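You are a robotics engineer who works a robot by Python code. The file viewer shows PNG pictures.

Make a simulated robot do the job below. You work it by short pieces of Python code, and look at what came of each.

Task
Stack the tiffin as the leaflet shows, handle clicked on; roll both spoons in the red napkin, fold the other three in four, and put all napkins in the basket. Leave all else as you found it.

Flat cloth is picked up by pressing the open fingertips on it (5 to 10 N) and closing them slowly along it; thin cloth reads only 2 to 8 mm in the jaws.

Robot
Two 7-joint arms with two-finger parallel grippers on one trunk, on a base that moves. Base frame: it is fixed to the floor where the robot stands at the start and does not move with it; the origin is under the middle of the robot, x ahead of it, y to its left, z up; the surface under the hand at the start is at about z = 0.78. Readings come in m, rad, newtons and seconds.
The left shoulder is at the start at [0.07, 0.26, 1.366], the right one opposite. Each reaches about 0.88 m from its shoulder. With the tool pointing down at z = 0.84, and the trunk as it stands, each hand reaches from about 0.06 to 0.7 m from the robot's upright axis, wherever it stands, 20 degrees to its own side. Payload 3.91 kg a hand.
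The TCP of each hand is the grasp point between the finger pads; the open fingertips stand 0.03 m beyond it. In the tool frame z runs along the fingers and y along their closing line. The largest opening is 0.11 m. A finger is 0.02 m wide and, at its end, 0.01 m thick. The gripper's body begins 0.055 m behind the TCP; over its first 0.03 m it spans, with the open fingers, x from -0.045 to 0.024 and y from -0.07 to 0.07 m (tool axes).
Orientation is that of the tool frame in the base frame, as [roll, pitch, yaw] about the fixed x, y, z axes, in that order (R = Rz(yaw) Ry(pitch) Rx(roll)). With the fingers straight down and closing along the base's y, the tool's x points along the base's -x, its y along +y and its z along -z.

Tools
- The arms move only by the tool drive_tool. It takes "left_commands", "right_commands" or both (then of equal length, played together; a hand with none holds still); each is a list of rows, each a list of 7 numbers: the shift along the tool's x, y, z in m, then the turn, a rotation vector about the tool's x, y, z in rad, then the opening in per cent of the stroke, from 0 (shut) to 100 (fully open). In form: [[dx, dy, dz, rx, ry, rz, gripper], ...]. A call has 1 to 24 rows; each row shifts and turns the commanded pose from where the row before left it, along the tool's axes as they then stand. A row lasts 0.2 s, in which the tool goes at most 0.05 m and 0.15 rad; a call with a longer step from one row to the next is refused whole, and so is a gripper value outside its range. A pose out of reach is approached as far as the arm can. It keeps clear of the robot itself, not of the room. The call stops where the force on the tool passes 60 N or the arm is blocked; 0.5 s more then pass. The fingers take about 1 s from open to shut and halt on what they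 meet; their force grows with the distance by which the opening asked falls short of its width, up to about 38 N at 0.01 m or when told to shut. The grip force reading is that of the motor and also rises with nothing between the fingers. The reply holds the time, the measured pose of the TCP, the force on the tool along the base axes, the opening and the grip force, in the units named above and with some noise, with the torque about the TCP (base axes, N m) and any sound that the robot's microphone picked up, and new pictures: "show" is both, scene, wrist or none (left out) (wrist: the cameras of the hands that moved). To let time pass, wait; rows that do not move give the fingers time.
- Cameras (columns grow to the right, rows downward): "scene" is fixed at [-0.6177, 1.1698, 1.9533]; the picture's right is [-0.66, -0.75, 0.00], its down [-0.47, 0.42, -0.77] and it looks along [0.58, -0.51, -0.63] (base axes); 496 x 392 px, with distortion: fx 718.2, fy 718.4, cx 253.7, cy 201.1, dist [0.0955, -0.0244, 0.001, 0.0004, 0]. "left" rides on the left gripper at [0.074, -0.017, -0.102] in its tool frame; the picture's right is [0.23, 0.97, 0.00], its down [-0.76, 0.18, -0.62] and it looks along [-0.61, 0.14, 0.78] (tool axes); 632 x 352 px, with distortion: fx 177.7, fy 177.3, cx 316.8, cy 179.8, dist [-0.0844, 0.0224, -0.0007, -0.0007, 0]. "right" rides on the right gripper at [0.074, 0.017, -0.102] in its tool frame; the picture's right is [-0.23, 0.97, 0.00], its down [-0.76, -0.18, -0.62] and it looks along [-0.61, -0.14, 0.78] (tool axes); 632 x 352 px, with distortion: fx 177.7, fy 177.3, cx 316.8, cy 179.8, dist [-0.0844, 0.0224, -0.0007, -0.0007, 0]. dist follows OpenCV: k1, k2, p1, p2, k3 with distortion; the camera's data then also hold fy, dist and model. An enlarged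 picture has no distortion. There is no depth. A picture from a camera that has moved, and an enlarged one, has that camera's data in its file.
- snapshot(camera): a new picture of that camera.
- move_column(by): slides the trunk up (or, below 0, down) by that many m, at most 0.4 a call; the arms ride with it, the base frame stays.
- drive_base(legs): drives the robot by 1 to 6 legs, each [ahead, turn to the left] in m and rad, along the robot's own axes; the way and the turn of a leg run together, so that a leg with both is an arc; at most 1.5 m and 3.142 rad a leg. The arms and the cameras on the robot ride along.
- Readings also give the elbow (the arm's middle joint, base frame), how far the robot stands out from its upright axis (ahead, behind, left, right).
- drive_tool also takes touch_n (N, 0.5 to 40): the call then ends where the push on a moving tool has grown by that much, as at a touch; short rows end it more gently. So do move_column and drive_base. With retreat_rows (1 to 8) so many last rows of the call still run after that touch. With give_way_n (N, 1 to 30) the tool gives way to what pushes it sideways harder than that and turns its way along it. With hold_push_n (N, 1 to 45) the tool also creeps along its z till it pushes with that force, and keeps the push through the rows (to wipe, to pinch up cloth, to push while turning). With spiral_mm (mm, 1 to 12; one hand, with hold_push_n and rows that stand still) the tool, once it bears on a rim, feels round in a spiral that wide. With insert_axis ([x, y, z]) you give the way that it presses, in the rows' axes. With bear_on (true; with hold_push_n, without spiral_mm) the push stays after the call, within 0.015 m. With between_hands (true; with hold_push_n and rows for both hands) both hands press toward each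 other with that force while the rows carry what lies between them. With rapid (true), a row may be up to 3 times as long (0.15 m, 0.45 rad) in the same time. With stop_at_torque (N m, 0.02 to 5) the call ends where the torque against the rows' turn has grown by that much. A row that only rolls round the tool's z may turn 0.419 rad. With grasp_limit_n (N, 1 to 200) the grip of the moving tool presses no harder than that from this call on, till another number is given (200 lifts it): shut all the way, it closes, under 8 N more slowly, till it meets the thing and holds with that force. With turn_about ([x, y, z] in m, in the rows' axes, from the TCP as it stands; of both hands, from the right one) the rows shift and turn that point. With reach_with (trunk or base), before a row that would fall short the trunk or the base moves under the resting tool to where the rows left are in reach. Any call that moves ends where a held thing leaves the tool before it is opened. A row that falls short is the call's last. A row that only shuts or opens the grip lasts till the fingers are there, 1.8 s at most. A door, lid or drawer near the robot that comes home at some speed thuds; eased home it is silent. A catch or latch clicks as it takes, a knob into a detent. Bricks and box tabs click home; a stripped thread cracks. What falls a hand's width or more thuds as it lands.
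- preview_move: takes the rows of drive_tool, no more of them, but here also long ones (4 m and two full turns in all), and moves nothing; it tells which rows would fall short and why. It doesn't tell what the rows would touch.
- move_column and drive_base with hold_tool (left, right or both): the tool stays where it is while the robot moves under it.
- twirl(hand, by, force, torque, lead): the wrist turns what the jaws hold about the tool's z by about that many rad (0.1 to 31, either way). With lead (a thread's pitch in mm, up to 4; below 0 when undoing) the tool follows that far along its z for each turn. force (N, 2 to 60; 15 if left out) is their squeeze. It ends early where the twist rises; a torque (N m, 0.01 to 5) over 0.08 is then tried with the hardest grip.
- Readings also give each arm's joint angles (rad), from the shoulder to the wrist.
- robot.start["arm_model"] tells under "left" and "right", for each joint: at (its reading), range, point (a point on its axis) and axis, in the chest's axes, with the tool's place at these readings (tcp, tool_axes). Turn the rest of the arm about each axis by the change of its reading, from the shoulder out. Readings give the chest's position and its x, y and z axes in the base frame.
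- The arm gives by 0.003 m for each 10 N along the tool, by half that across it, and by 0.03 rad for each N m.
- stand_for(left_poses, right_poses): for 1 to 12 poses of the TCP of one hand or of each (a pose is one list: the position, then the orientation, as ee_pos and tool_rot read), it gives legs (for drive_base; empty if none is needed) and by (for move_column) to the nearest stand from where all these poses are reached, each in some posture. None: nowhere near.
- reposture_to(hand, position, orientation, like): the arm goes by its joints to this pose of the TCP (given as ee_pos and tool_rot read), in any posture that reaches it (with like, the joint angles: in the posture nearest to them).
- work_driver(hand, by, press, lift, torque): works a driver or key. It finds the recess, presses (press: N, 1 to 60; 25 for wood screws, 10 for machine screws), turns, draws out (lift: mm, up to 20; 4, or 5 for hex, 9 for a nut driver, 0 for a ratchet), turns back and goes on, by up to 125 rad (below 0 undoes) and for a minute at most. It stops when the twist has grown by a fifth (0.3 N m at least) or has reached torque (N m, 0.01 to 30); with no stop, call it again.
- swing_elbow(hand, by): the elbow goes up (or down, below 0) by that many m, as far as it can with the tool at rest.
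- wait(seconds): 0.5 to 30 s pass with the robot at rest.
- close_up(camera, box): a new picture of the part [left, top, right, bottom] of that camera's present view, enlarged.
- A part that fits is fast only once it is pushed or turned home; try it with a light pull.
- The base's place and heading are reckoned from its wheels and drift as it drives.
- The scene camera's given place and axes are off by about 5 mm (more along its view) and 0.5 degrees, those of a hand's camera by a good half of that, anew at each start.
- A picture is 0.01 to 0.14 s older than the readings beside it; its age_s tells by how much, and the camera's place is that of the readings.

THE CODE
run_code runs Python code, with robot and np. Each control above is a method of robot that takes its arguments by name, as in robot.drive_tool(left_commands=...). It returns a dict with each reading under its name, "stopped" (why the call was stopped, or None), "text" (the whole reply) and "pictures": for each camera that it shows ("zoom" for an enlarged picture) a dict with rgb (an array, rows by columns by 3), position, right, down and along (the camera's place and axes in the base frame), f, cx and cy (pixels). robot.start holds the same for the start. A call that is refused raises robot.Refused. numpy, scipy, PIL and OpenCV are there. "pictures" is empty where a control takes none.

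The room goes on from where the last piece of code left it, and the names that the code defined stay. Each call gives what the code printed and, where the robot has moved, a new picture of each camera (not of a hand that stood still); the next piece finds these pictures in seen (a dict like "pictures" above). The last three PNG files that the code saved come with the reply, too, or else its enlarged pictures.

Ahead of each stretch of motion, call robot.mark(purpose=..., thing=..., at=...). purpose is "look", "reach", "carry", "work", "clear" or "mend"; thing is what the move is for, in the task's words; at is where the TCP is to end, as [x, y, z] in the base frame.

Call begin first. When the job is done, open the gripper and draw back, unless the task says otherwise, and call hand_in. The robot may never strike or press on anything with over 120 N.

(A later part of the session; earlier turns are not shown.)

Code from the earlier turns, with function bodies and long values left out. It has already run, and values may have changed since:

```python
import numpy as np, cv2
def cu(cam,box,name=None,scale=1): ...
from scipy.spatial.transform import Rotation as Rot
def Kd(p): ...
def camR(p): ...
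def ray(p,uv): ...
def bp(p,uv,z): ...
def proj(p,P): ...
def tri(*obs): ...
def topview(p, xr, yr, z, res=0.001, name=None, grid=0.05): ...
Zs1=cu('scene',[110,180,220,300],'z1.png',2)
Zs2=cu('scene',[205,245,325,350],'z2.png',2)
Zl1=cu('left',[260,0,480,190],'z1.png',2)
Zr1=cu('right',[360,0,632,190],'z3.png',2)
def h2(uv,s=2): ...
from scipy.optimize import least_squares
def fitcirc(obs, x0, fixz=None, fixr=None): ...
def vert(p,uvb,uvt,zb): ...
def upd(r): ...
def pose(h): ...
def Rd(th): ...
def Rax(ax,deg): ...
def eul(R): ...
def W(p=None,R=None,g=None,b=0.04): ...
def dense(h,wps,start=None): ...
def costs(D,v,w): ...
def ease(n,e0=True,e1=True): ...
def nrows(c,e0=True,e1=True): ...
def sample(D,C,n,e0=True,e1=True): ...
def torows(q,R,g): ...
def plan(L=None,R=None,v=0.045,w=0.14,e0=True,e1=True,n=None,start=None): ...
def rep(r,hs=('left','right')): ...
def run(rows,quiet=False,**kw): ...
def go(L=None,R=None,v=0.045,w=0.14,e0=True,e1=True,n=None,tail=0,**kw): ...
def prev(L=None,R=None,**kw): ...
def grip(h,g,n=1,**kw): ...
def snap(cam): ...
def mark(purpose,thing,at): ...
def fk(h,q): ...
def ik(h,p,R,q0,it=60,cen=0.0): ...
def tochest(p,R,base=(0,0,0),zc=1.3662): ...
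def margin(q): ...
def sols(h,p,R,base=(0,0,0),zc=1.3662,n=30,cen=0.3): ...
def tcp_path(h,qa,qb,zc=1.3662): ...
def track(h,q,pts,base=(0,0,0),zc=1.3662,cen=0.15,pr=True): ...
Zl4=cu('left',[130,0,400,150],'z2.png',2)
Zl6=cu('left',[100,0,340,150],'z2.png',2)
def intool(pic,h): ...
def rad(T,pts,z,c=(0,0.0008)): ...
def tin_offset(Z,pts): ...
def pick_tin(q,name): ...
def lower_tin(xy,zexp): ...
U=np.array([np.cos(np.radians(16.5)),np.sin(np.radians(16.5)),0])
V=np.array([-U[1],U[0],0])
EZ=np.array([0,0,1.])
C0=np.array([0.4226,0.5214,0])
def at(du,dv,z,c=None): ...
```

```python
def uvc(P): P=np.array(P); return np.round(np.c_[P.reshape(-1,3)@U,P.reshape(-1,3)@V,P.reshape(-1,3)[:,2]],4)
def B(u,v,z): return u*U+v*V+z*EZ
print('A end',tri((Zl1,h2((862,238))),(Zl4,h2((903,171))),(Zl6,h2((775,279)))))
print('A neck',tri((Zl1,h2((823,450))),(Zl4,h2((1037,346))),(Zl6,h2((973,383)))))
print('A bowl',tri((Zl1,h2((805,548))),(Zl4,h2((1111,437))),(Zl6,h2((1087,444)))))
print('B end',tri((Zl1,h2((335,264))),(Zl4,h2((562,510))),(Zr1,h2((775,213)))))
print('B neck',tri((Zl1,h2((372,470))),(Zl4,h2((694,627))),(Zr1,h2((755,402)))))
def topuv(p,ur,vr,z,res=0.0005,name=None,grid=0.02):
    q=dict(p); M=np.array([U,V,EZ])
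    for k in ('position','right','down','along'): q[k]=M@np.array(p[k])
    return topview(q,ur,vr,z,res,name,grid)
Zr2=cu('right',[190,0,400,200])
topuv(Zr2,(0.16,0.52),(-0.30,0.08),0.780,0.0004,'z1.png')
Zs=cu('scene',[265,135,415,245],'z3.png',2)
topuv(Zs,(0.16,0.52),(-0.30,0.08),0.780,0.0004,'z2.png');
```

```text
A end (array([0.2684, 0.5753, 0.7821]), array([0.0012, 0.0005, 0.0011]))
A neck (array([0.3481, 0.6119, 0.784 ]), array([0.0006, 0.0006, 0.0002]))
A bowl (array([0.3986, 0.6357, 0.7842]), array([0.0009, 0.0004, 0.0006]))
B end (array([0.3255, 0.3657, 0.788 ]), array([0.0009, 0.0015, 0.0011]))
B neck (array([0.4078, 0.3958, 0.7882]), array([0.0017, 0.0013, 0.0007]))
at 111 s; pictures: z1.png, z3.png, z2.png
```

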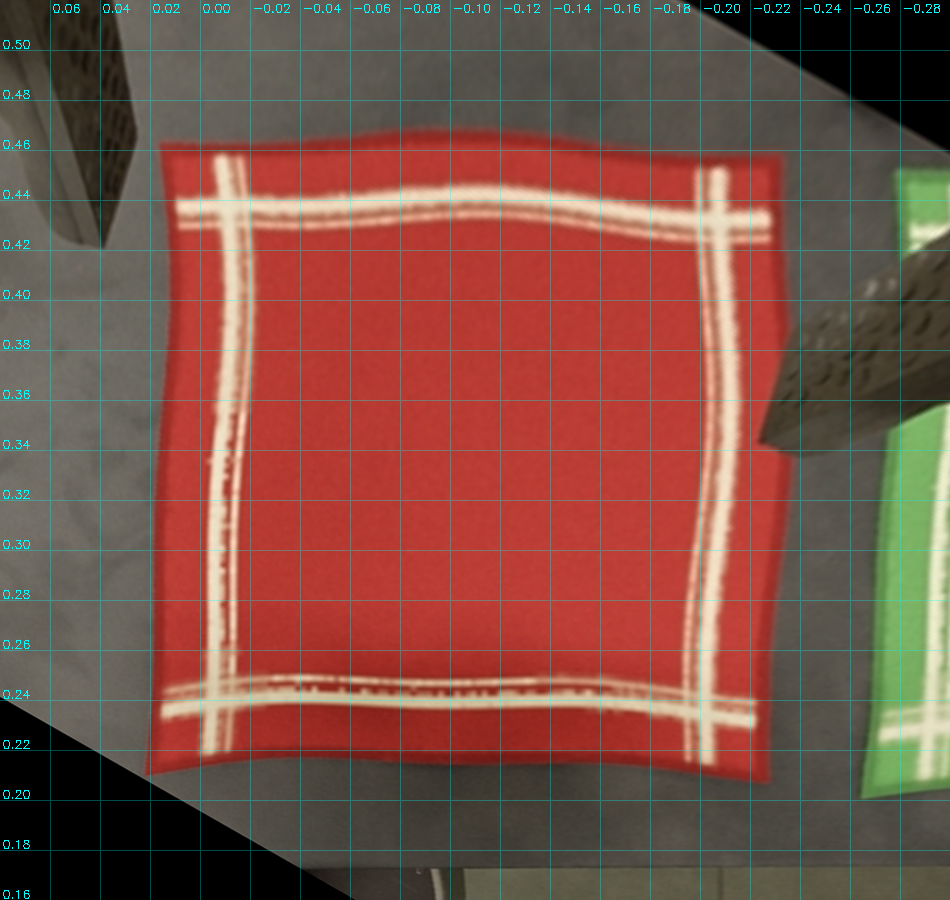

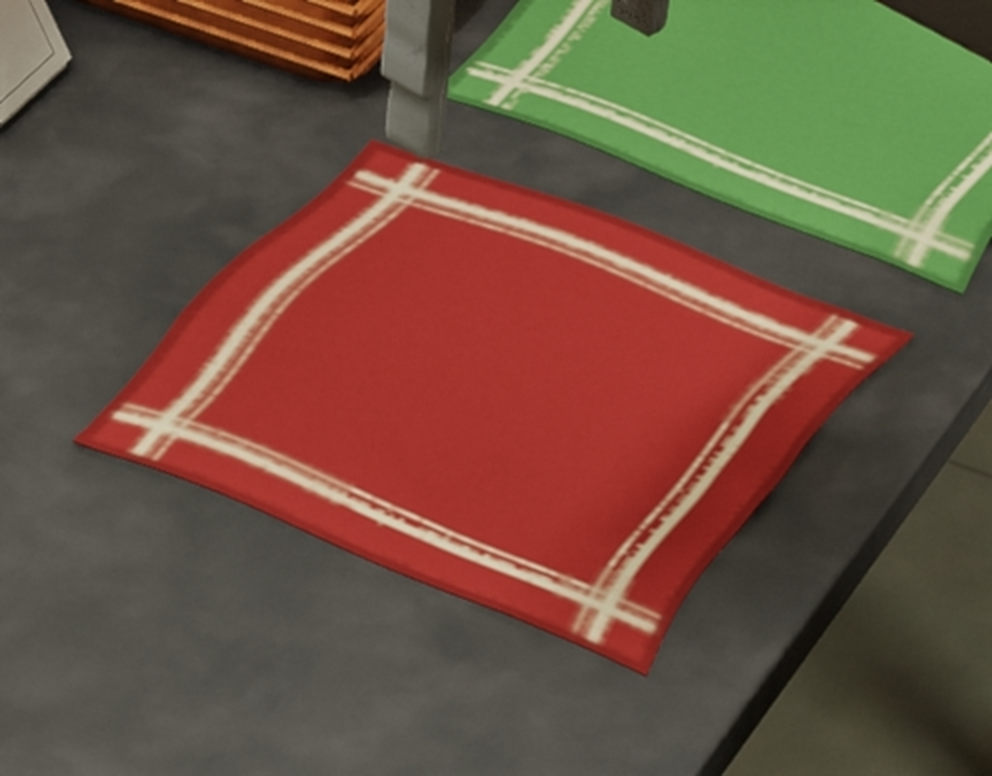

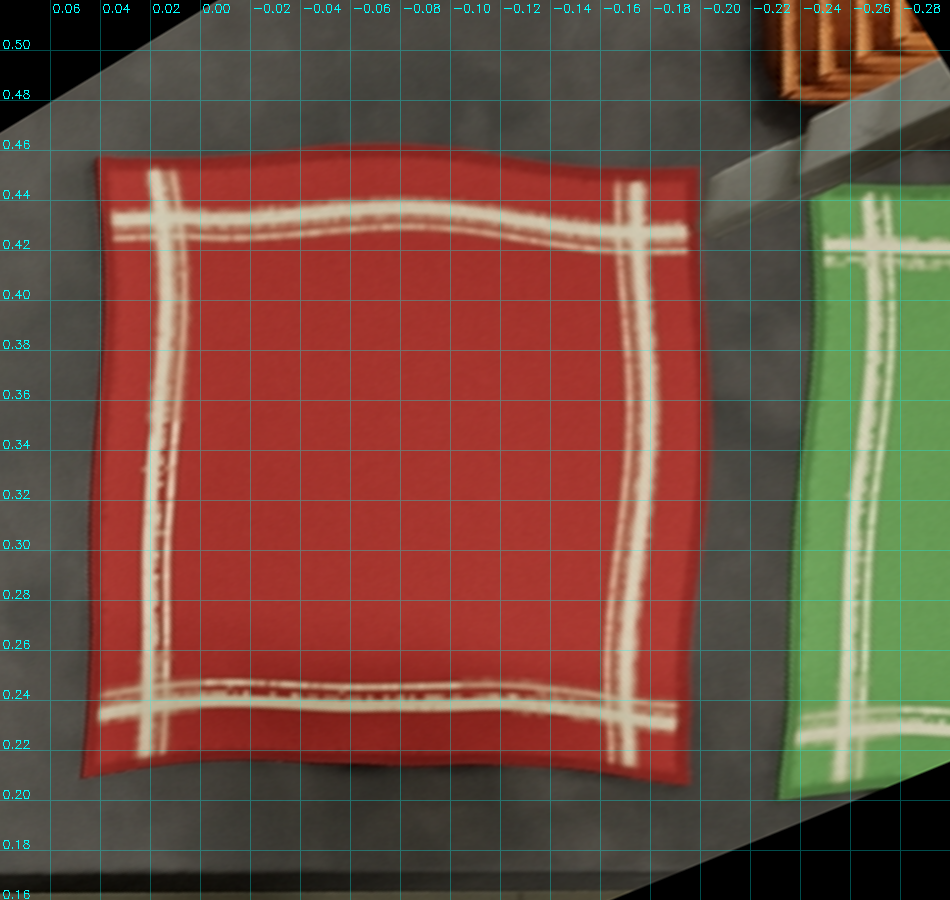

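```python
obs=[(Zs1,(310,227),[0.4179,0.578,0.974]),(Zs1,(367,250),[0.396,0.5714,0.974]),(Zs1,(518,50),[0.449,0.472,0.974]),(Zs1,(572,70),[0.428,0.4655,0.974]),
(Zs2,(432,157),[0.2726,0.3654,0.7922]),(Zs2,(245,415),[0.2288,0.4797,0.7922]),(Zs2,(151,377),[0.2582,0.4913,0.7922]),(Zs2,(448,533),[0.1457,0.4711,0.803]),
(Zs,(75,442),B(0.463,0.016,0.78)),(Zs,(375,140),B(0.458,-0.233,0.78)),(Zs,(913,335),B(0.207,-0.228,0.78)),(Zs,(648,675),B(0.210,0.022,0.78)),(Zs,(963,293),B(0.201,-0.264,0.78))]
def corr(pic,x):
    q=dict(pic); Rm=Rot.from_rotvec(x[3:6]).as_matrix(); q['position']=np.array(pic['position'])+x[:3]
    for k in ('right','down','along'): q[k]=Rm@np.array(pic[k])
    return q
def f(x):
    o=[]
    for p,uv,X in obs:
        q=corr(p,x); o+=list(np.cross(np.array(X)-q['position'],ray(q,h2(uv))[0])/0.0015)
    return np.r_[o,x[:3]/0.008,x[3:]/0.012]
s=least_squares(f,np.zeros(6)); XS=s.x; print(XS,np.round(np.linalg.norm(s.fun[:-6].reshape(-1,3),axis=1)*1.5,1))
def sc(box,name=None,scale=2): return corr(cu('scene',box,name,scale),XS)
SA=np.array([[0.2684,0.5753],[0.3481,0.6119],[0.3986,0.6357]]); dA=SA[2]-SA[0]; thA=np.degrees(np.arctan2(dA[1],dA[0])); dA/=np.linalg.norm(dA); print(thA)
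gA=SA[0]+dA*0.066
mark('clear','handle',at(0,0.12,1.02))
r=run({'left':[[0,0,0.0016,0,0,0,0],[0,0,0,0,0,0,55]]},quiet=True)
p,R=pose('left')
L=[W(p+V*0.03+EZ*0.012,b=0.02),W(p+V*0.13+EZ*0.02,b=0.05),W([gA[0]+0.005,gA[1]+0.02,0.96],Rd(160),g=45,b=0.05),W([*gA,0.862],Rd(180+thA),g=40)]
rr=prev(L=L)
if 'fall short' not in rr['text']:
    mark('reach','left spoon',[*gA,0.812])
    r=go(L=L)
    Za=cu('left',[230,20,420,215],'z1.png',2)
    Zt=sc([115,170,215,300],'z2.png')
```

```text
[-0.0022  0.0073  0.0041 -0.0101 -0.0027 -0.0037] [1.1 0.4 0.7 1.3 0.6 1.  0.6 1.1 1.4 0.4 1.5 0.1 0.6]
24.88666505964144
17 rows; every row is in reach
t 115.9 stopped: None
  left [0.328  0.6028 0.8618] th -155.4 zax [-0.004 -0.004 -1.   ] F [0.1, 0.3, 0.5] M [-0.04, 0.01, 0.0] w 0.045 gf 0.1 q [1.112, 1.328, -1.944, 1.527, -0.749, -0.072, 2.19] el [0.172, 0.62, 1.302]
  TEXT: left joints allow a turn about the tool's z of: [5.236, -0.873]
at 116 s; pictures: scene, left, z1.png, z2.png
```

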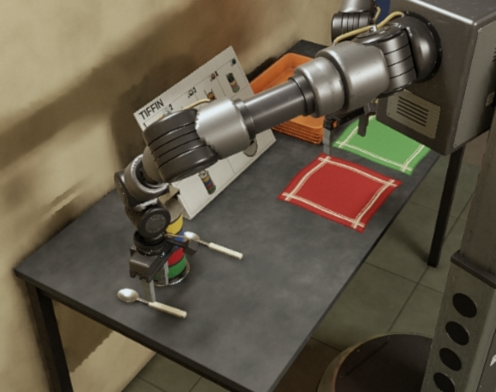

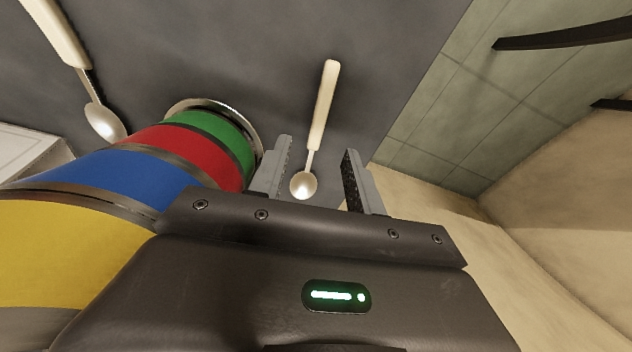

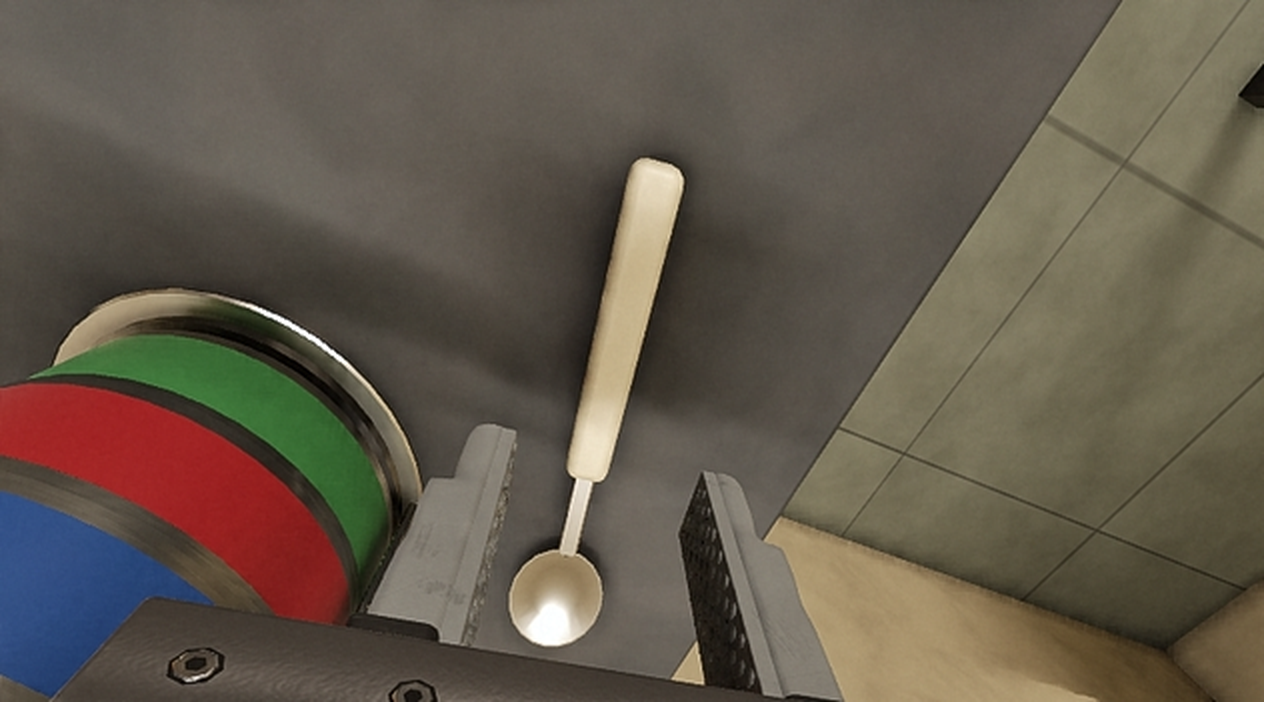

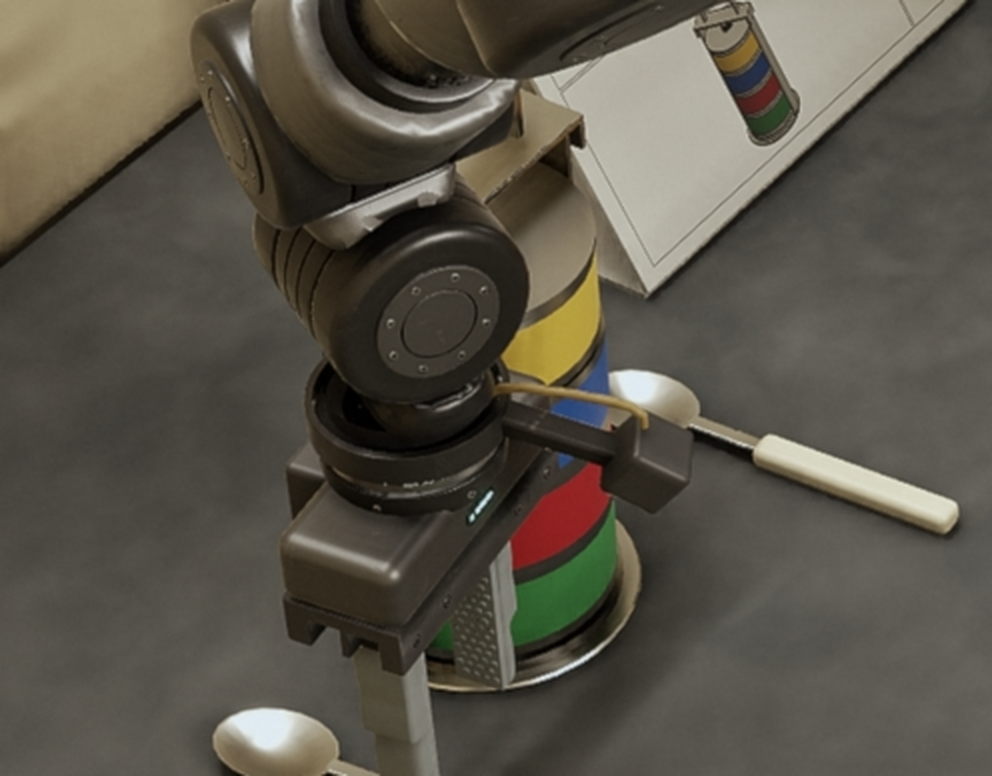

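```python
print(fitcirc([(Za,h2([(57,350),(85,313),(130,293),(190,290),(270,310),(350,365),(400,435),(421,495)]))],[0.42,0.52,0.78,0.059],fixz=0.780))
print(fitcirc([(Zt,h2([(640,580),(620,632),(570,672),(500,692),(435,688)]))],[0.42,0.52,0.78,0.059],fixz=0.779,fixr=0.0593))
p,R=pose('left')
print('frame centre in tool',R.T@(C0-p))
T=intool(Za,'left')
for z in (0.072,0.076): print(bp(T,h2([(659,160),(587,478),(556,597),(630,170),(685,180),(510,595),(603,598),(550,646)]),z))
Zt2=sc([115,215,215,310],'z2.png')
```

```text
(array([0.4209, 0.5211, 0.78  , 0.0588]), np.float64(0.0008685620164766081))
(array([0.4217, 0.5215, 0.779 , 0.0593]), np.float64(0.0005600627598562197))
frame centre in tool [-0.0564 -0.112   0.8617]
[[ 0.0676 -0.0014  0.072 ]
 [-0.0195  0.0001  0.072 ]
 [-0.0719 -0.0005  0.072 ]
 [ 0.0641 -0.0076  0.072 ]
 [ 0.0652  0.0059  0.072 ]
 [-0.0749 -0.0176  0.072 ]
 [-0.0683  0.017   0.072 ]
 [-0.0981  0.0019  0.072 ]]
[[ 0.0674 -0.0011  0.076 ]
 [-0.0217  0.0005  0.076 ]
 [-0.0752 -0.0001  0.076 ]
 [ 0.0639 -0.0074  0.076 ]
 [ 0.065   0.0064  0.076 ]
 [-0.0783 -0.0177  0.076 ]
 [-0.0715  0.0178  0.076 ]
 [-0.102   0.0023  0.076 ]]
at 116 s; pictures: z2.png
```

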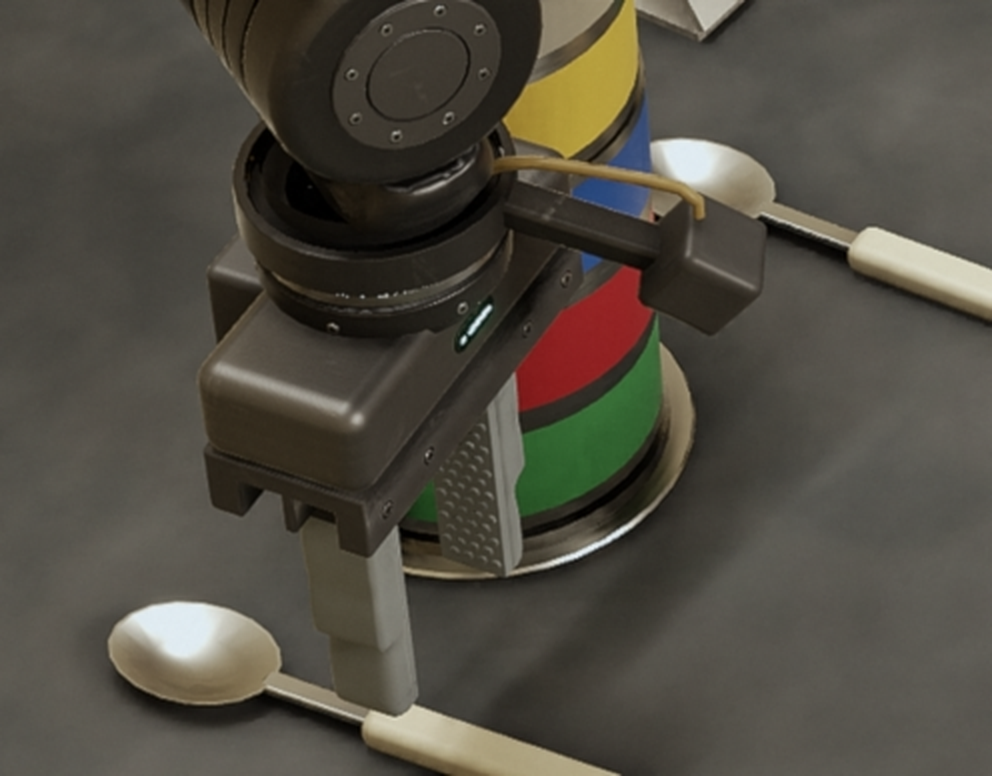

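```python
p,R=pose('left')
g=p+R@np.array([0.020,-0.0003,0])
mark('reach','left spoon',[g[0],g[1],0.812])
r=go(L=[W([g[0],g[1],0.835],Rd(180+thA),g=33,b=0.01),W([g[0],g[1],0.803])],v=0.008,touch_n=3,e0=False,e1=False)
ZT=r['left_ee_pos'][2]; print(ZT)
```

```text
t 119.1 stopped: stopped in row 9 (left hand): the force on the tool changed by as much as was asked; the commanded pose now lies on the row's line, as far along as the tool got
  left [0.3095 0.5942 0.81  ] th -155.1 zax [ 0.002  0.    -1.   ] F [0.1, 0.4, 0.8] M [-0.03, 0.04, 0.0] w 0.0364 gf 0.1 q [0.96, 1.257, -1.958, 1.457, -0.588, -0.086, 2.203] el [0.181, 0.611, 1.272]
  TEXT: left joints allow a turn about the tool's z of: [5.236, -0.873] | stopped in row 9 (left hand): the force on the tool changed by as much as was asked; the commanded pose now lies on the row's line, as far along as the tool got
0.81
at 119 s; pictures: scene, left
```

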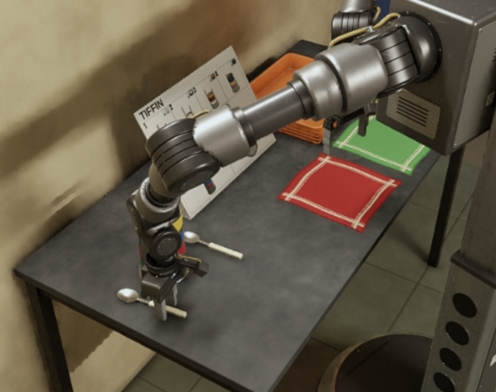

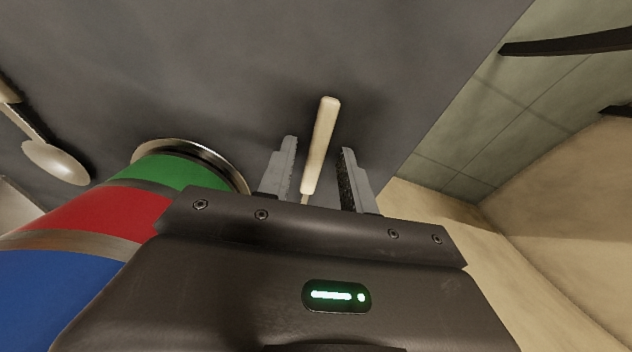

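```python
r=run({'left':[[0,0,-0.0008,0,0,0,0]]},grasp_limit_n=20)
p,R=pose('left')
US=0.381; VS=-0.0685
L=[W(p+EZ*0.03,b=0.02),W([0.195,0.535,0.865],Rd(203),b=0.06),W([0.215,0.38,0.87],Rd(192),b=0.08),W(B(US,0.04,0.87),Rd(120),b=0.06),W(B(US,VS,0.86),Rd(106.5),b=0.03),W(B(US,VS,0.828))]
Rr=[W(B(0.35,-0.22,1.0),Rd(130),b=0.05),W(B(0.36,-0.34,0.98),Rd(20))]
rr=prev(L=L,R=Rr)
if 'fall short' not in rr['text'] and r['left_gripper_width']>0.008:
    mark('carry','left spoon',B(US,VS,0.813))
    r=go(L=L,R=Rr)
    Zs=sc([265,135,415,245],'z1.png')
    Za=cu('left',[200,0,460,215],'z2.png',2)
```

```text
t 120.7 stopped: None
  left [0.3101 0.5941 0.8106] th -155.1 zax [ 0.004  0.004 -1.   ] F [0.0, 0.1, 0.2] M [-0.02, -0.01, -0.01] w 0.013 gf 18.1 q [0.96, 1.258, -1.955, 1.463, -0.588, -0.093, 2.203] el [0.181, 0.611, 1.273]
  TEXT: left joints allow a turn about the tool's z of: [5.236, -0.873]
22 rows; every row is in reach
t 125.6 stopped: None
  left [0.3863 0.0423 0.829 ] th 106.7 zax [ 0.003  0.001 -1.   ] F [0.0, 0.3, 0.1] M [-0.03, 0.0, -0.01] w 0.013 gf 18.5 q [1.138, 0.059, -1.981, 1.541, -1.122, -0.422, 1.766] el [0.409, 0.254, 1.195]
  right [ 0.4416 -0.2241  0.9801] th 19.7 zax [-0.     0.006 -1.   ] F [0.0, -0.2, 0.2] M [0.02, 0.0, 0.0] w 0.1102 gf 0.0 q [1.562, 0.548, -2.039, 1.984, -1.129, -0.188, -0.52] el [0.407, -0.433, 1.348]
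  TEXT: left joints allow a turn about the tool's z of: [5.061, -1.396] | right joints allow a turn about the tool's z of: [3.491, -2.443]
at 126 s; pictures: scene, right, left, z1.png, z2.png
```

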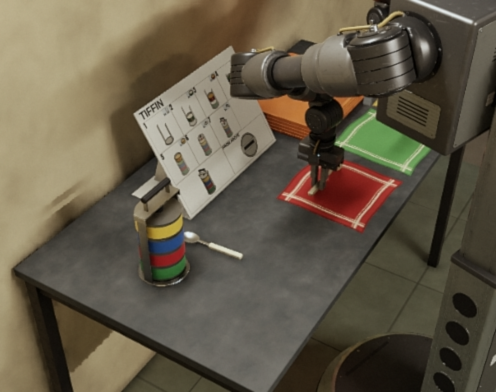

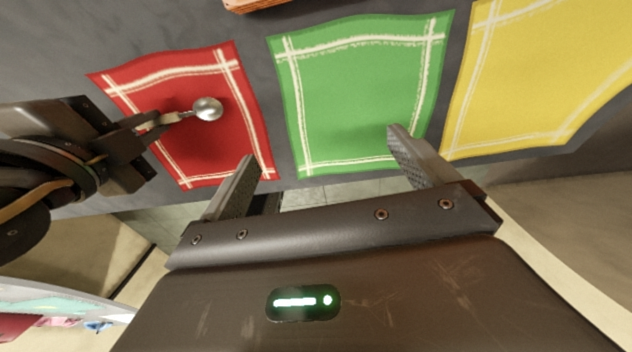

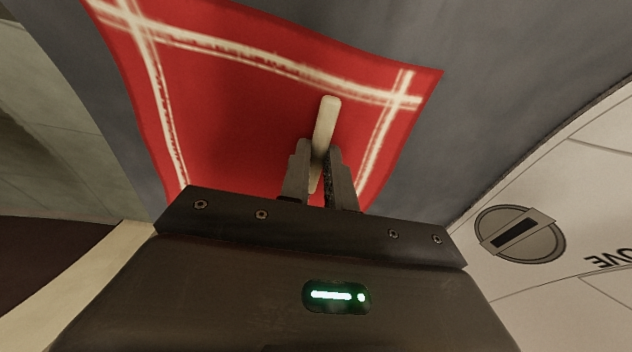

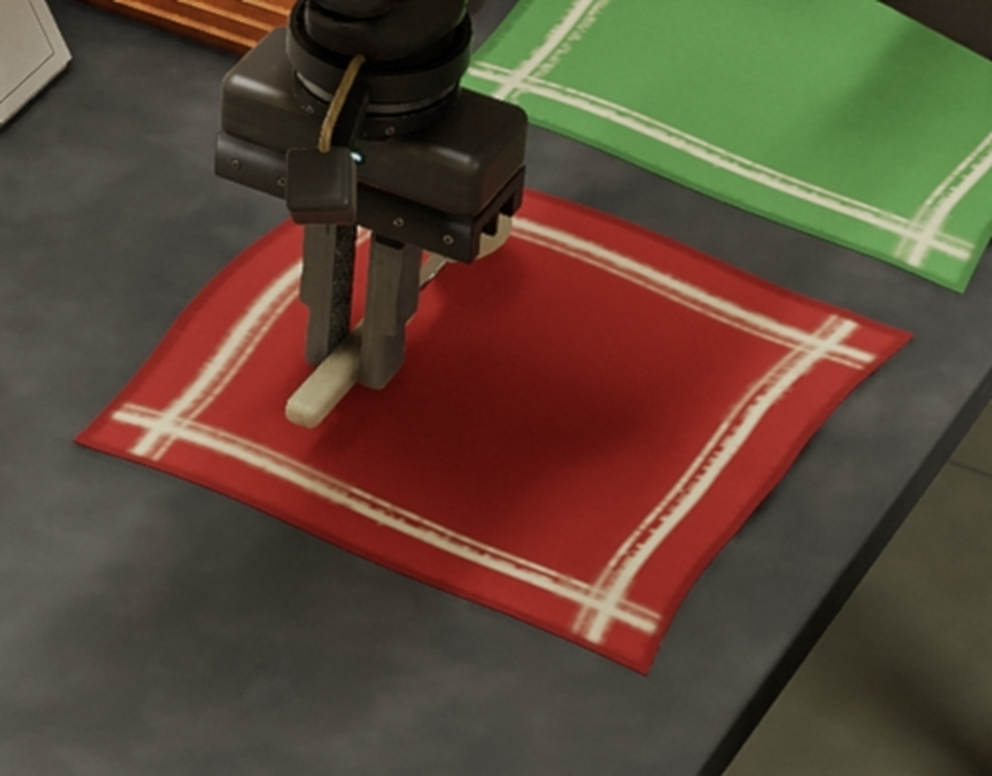

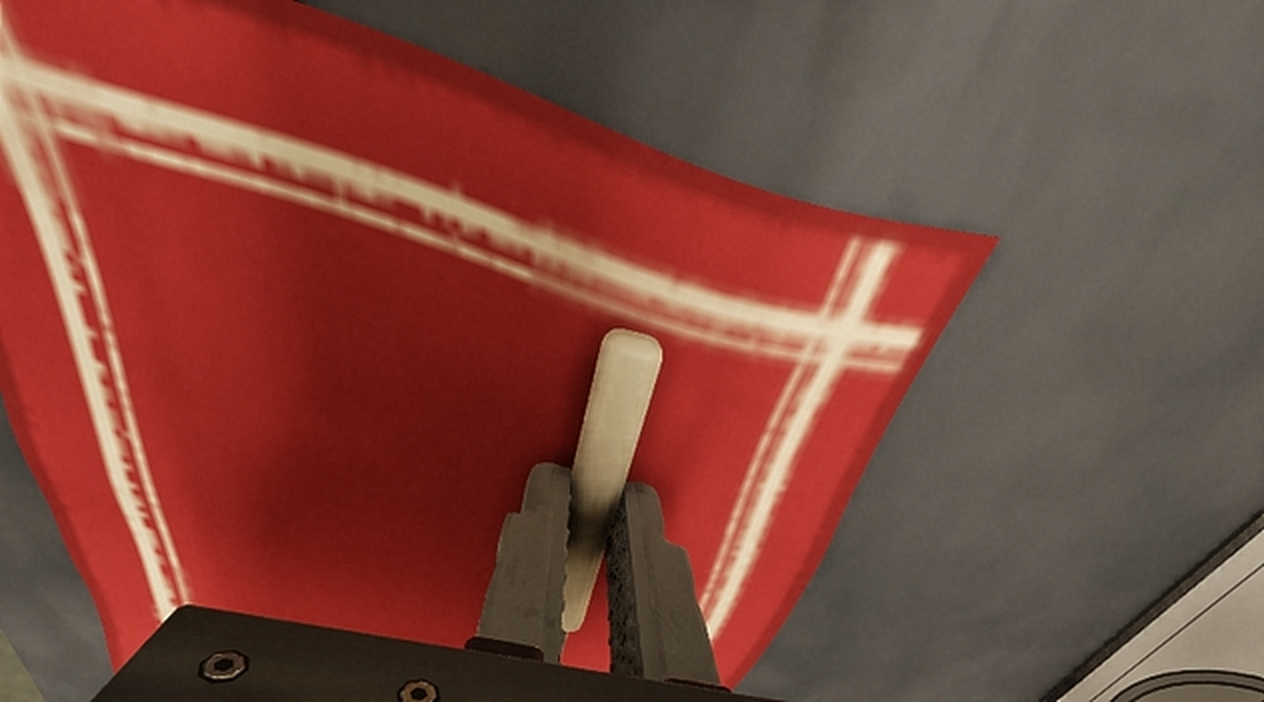

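```python
Zr3=cu('right',[60,0,470,215]); Zr4=cu('right',[400,0,632,180])
r=go(L=[W(B(US,VS,0.808))],v=0.006,touch_n=2,e0=False,e1=False)
mark('clear','left spoon',B(US,VS,0.86))
r=grip('left',26,quiet=True)
p,R=pose('left')
SB=np.array([[0.3255,0.3657],[0.4078,0.3958]]); dB=SB[1]-SB[0]; thB=np.degrees(np.arctan2(dB[1],dB[0])); dB/=np.linalg.norm(dB); gB=SB[0]+dB*0.047
L=[W(p+EZ*0.06,b=0.035),W([0.365,0.27,0.89],Rd(180),g=33,b=0.05),W([*gB,0.875],Rd(180+thB),b=0.02),W([*gB,0.845])]
Rr=[W(B(0.38,-0.29,0.95),Rd(-73.5),g=40)]
rr=prev(L=L,R=Rr)
if 'fall short' not in rr['text']:
    mark('reach','right spoon',[*gB,0.811])
    r=go(L=L,R=Rr)
    Za=cu('left',[230,20,420,215],'z1.png',2)
    Zs=sc([265,135,415,245],'z2.png')
```

```text
t 127.2 stopped: stopped in row 4 (left hand): the force on the tool changed by as much as was asked; the commanded pose now lies on the row's line, as far along as the tool got
  left [0.3855 0.0423 0.8113] th 106.7 zax [ 0.004 -0.001 -1.   ] F [-0.2, 0.3, 1.1] M [-0.05, 0.01, -0.01] w 0.013 gf 18.4 q [1.107, 0.054, -1.993, 1.487, -1.086, -0.431, 1.719] el [0.403, 0.253, 1.183]
  TEXT: left joints allow a turn about the tool's z of: [5.061, -1.571] | stopped in row 4 (left hand): the force on the tool changed by as much as was asked; the commanded pose now lies on the row's line, as far along as the tool got
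16 rows; every row is in reach
t 136.3 stopped: None
  left [0.3699 0.3817 0.8442] th -159.8 zax [-0.005 -0.001 -1.   ] F [0.0, 0.4, 0.4] M [-0.05, 0.0, 0.0] w 0.0353 gf 0.0 q [1.045, 0.97, -1.813, 1.815, -0.958, -0.431, 2.667] el [0.273, 0.555, 1.239]
  right [ 0.447  -0.1698  0.95  ] th -73.3 zax [-0.002  0.001 -1.   ] F [0.1, -0.4, -0.1] M [0.05, 0.01, 0.0] w 0.0428 gf 0.0 q [1.4, 0.422, -1.881, 1.852, -1.243, -0.253, 1.121] el [0.42, -0.388, 1.295]
  TEXT: left joints allow a turn about the tool's z of: [5.76, -0.349] | right joints allow a turn about the tool's z of: [1.92, -4.189]
at 136 s; pictures: scene, right, left, z1.png, z2.png
```

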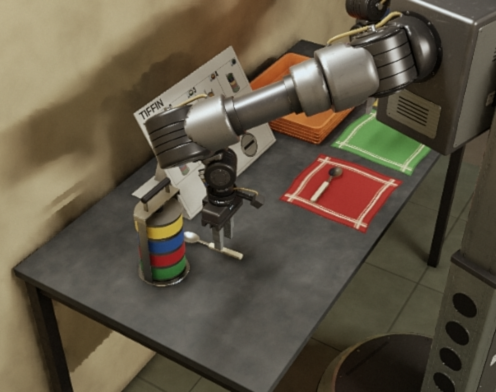

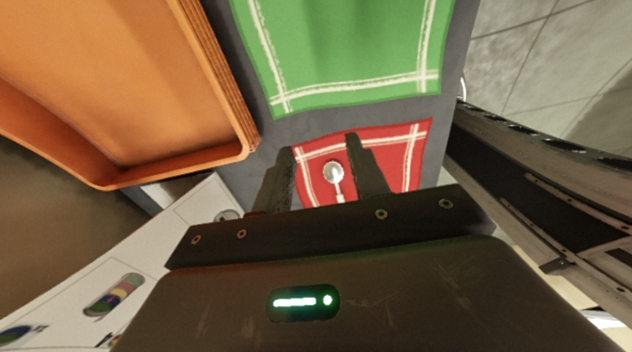

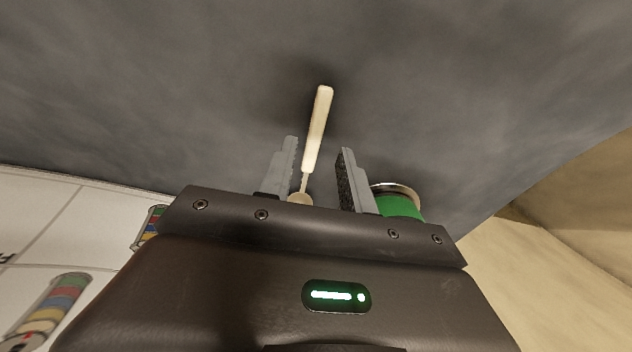

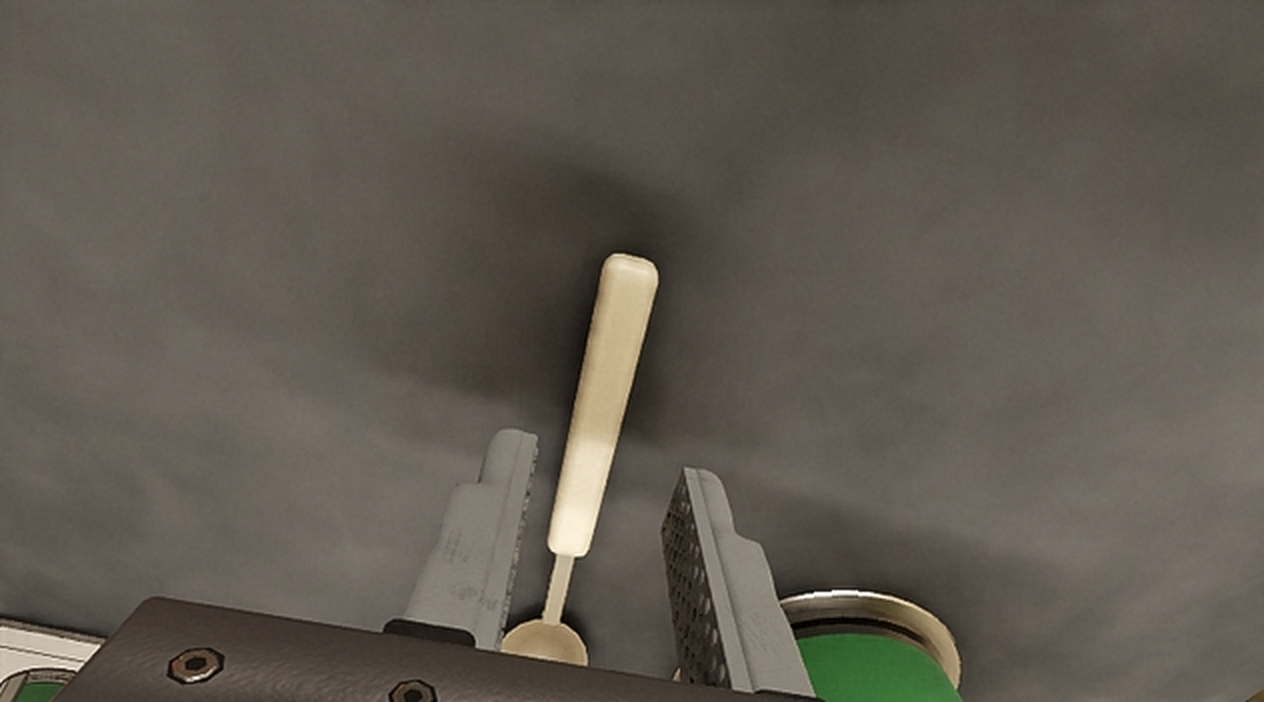

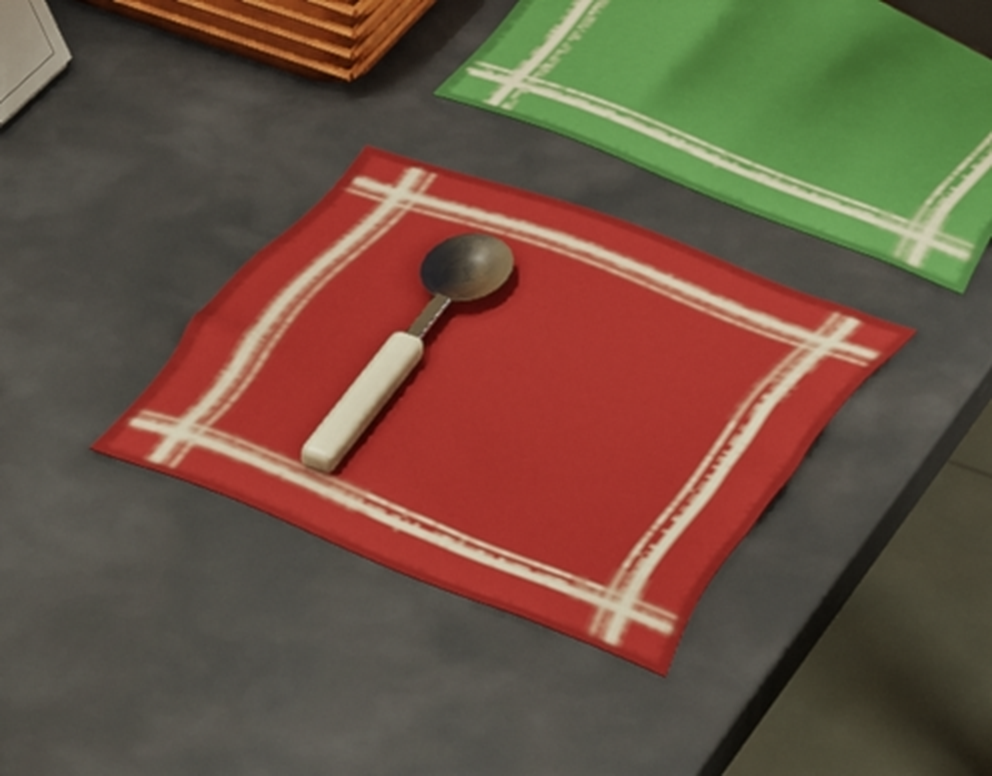

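```python
p,R=pose('left'); T=intool(Za,'left')
P=bp(T,h2([(633,255),(568,555)]),0.056); print(P)
print('A on napkin',uvc(bp(Zs,h2([(317,460),(408,338),(468,267)]),0.790)))
d=P[0]-P[1]; ang=np.degrees(np.arctan2(d[1],d[0])); print(ang)
g=p+R@np.array([P[0][0]-0.0474,(P[0][1]+P[1][1])/2-0.0005,0])
r=go(L=[W([g[0],g[1],0.8112],Rd(180+thB-ang))],v=0.015,touch_n=3)
r=grip('left',0,grasp_limit_n=20)
p,R=pose('left')
L=[W(p+EZ*0.03,b=0.02),W([0.345,0.30,0.865],Rd(195),b=0.06),W(B(US,0.05,0.87),Rd(122),b=0.06),W(B(US,VS,0.862),Rd(106.5),b=0.025),W(B(US,VS,0.835))]
rr=prev(L=L)
if 'fall short' not in rr['text'] and r['left_gripper_width']>0.008:
    mark('carry','right spoon',B(US,VS,0.822))
    r=go(L=L)
    Zs=sc([275,150,375,225],'z1.png')
    Za=cu('left',[250,60,400,215],'z2.png',2)
    Zr=cu('right',[280,120,400,215],'z3.png',2)
```

```text
[[ 0.0492 -0.0035  0.056 ]
 [-0.0399 -0.0014  0.056 ]]
A on napkin [[ 0.3698 -0.0139  0.79  ]
 [ 0.3758 -0.1029  0.79  ]
 [ 0.3771 -0.159   0.79  ]]
-1.3375448230223659
t 138.1 stopped: None
  left [0.3694 0.3782 0.8117] th -158.8 zax [ 0.003 -0.    -1.   ] F [0.3, 0.4, 0.0] M [-0.05, 0.02, -0.01] w 0.0353 gf 0.0 q [0.976, 0.929, -1.813, 1.73, -0.876, -0.449, 2.623] el [0.273, 0.545, 1.218]
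  TEXT: left joints allow a turn about the tool's z of: [5.76, -0.349]
t 139.8 stopped: None
  left [0.3694 0.3778 0.8117] th -158.8 zax [ 0.002 -0.001 -1.   ] F [0.1, 0.4, 0.2] M [-0.06, 0.01, -0.01] w 0.013 gf 16.8 q [0.976, 0.929, -1.813, 1.73, -0.878, -0.447, 2.623] el [0.274, 0.545, 1.218]
  TEXT: left joints allow a turn about the tool's z of: [5.76, -0.349]
17 rows; every row is in reach
t 143.8 stopped: None
  left [0.3859 0.0431 0.8341] th 106.7 zax [-0.     0.002 -1.   ] F [-0.1, 0.5, 0.2] M [-0.06, -0.02, -0.01] w 0.013 gf 18.8 q [1.129, 0.072, -1.944, 1.552, -1.155, -0.433, 1.763] el [0.408, 0.258, 1.193]
  TEXT: left joints allow a turn about the tool's z of: [5.061, -1.396]
at 144 s; pictures: scene, left, z1.png, z2.png, z3.png
```

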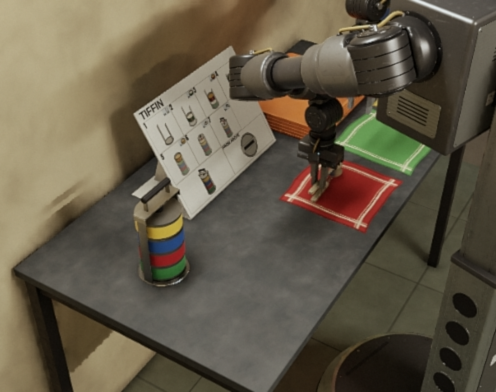

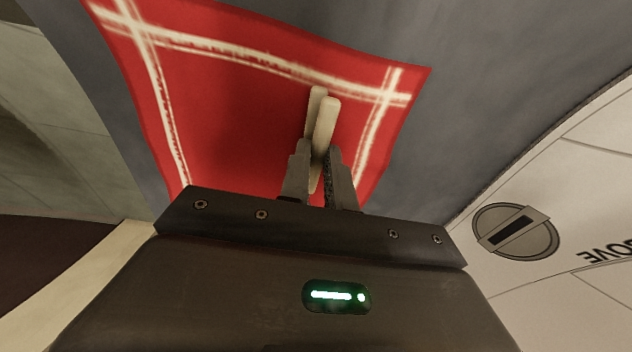

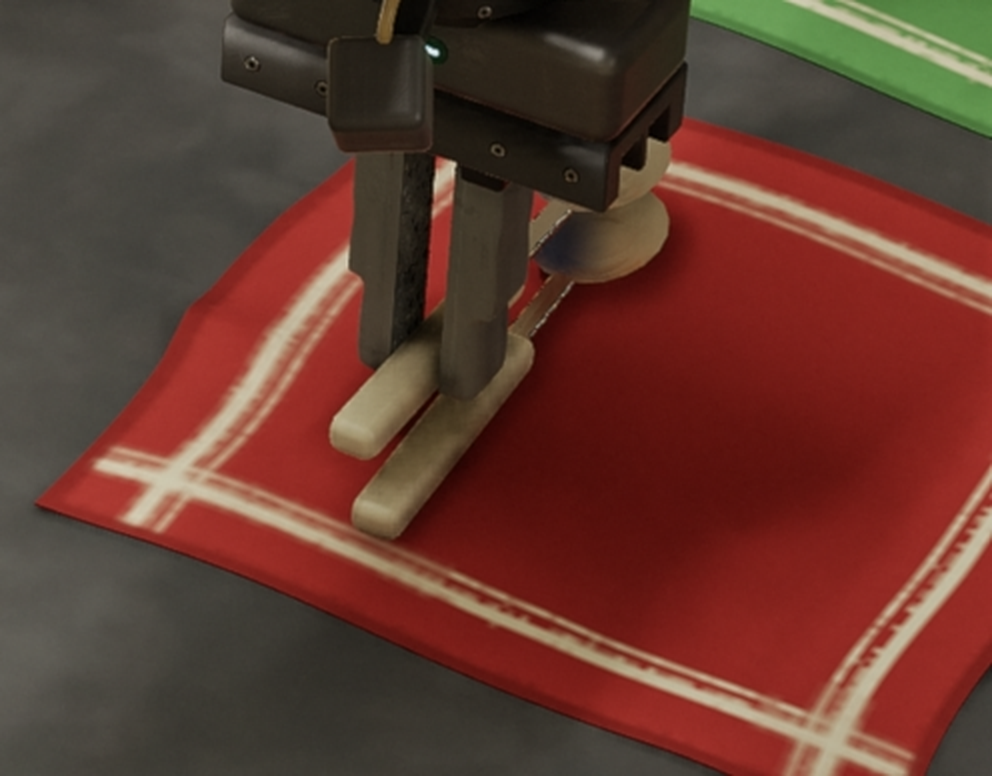

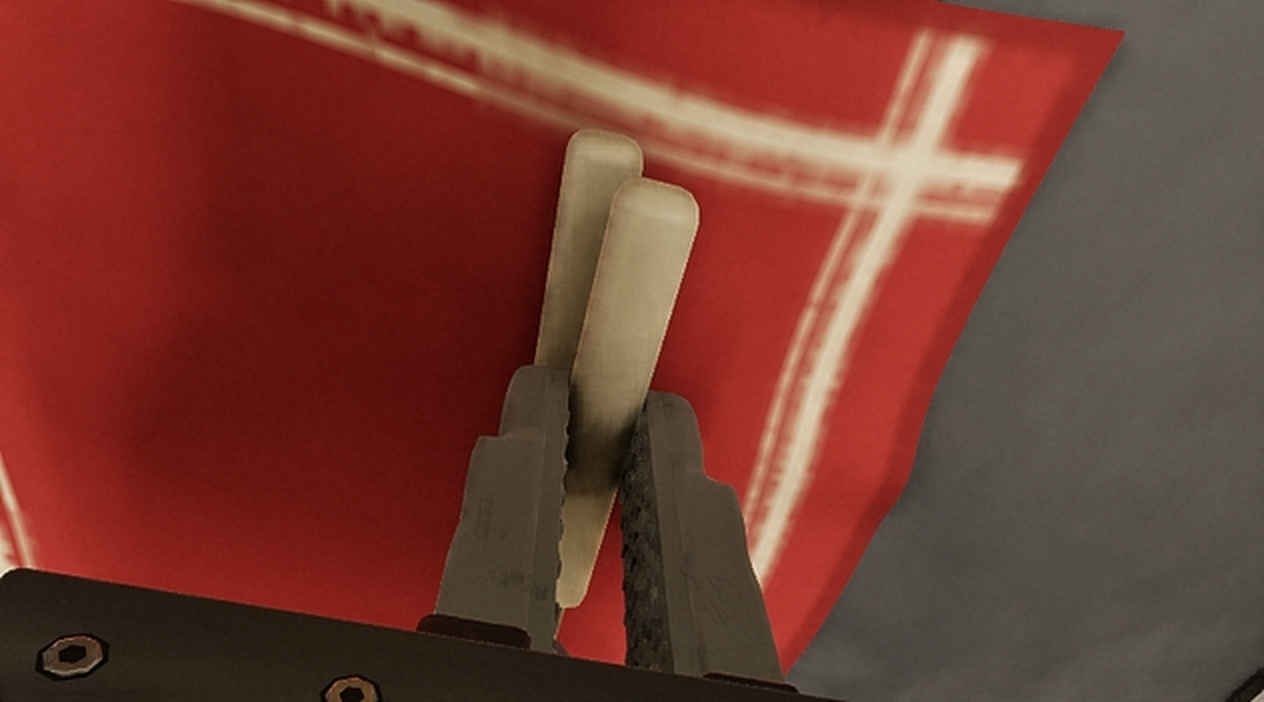

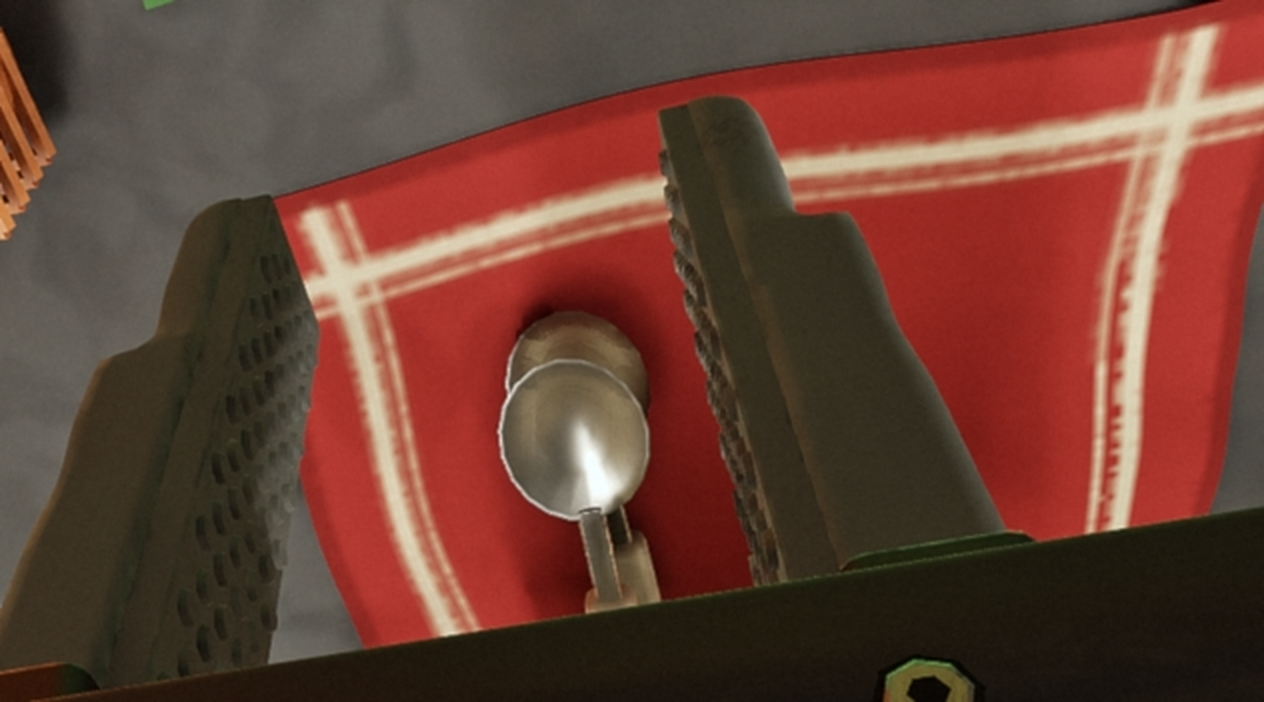

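```python
T=intool(Za,'left'); p,R=pose('left')
Pa=bp(T,h2([(607,131),(567,150),(537,362),(643,160)]),0.0465); Pb=bp(T,h2([(662,181),(613,200),(572,370),(700,215)]),0.023); print(Pa,Pb)
print('bowls',uvc(bp(Zr,h2([(577,385)]),0.790)),uvc(bp(Zr,h2([(574,440)]),0.8125)))
aA=np.degrees(np.arctan2(*(Pa[1]-Pa[2])[[1,0]])); aB=np.degrees(np.arctan2(*(Pb[1]-Pb[2])[[1,0]])); print(aA,aB)
dth=-(aA-aB)
R2=Rax([0,0,1],dth)@R
endA=p+R@np.array([Pa[0][0],(Pa[1][1]+Pa[3][1])/2,0]); endB=np.array([Pb[0][0],(Pb[1][1]+Pb[3][1])/2,0])
g=endA-R2@endB; print(uvc(g),dth)
r=go(L=[W([g[0],g[1],0.828],R2,b=0.003),W([g[0],g[1],0.817])],v=0.004,touch_n=2,e0=False,e1=False)
Zs=sc([275,150,375,225],'z1.png')
Za=cu('left',[250,60,400,215],'z2.png',2)
Zr=cu('right',[280,120,400,215],'z3.png',2)
```

```text
[[ 0.0493 -0.0089  0.0465]
 [ 0.0448 -0.015   0.0465]
 [ 0.0045 -0.0128  0.0465]
 [ 0.0463 -0.0016  0.0465]] [[ 0.0486 -0.0005  0.023 ]
 [ 0.0443 -0.007   0.023 ]
 [ 0.0155 -0.0072  0.023 ]
 [ 0.0453  0.0066  0.023 ]]
bowls [[ 0.3766 -0.1716  0.79  ]] [[ 0.3789 -0.1721  0.8125]]
-3.100238611745577 0.35908829554463584
[[ 0.3771 -0.0675  0.8341]] 3.4593269072902126
t 145.4 stopped: stopped in row 5 (left hand): the force on the tool changed by as much as was asked; the commanded pose now lies on the row's line, as far along as the tool got
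  left [0.3805 0.0416 0.8225] th 110.0 zax [-0.003  0.002 -1.   ] F [-0.3, 0.5, 1.7] M [0.02, 0.01, 0.0] w 0.013 gf 18.9 q [1.098, 0.066, -1.941, 1.525, -1.148, -0.454, 1.799] el [0.403, 0.257, 1.182]
  TEXT: left joints allow a turn about the tool's z of: [5.061, -1.396] | stopped in row 5 (left hand): the force on the tool changed by as much as was asked; the commanded pose now lies on the row's line, as far along as the tool got
at 145 s; pictures: scene, left, z1.png, z2.png, z3.png
```

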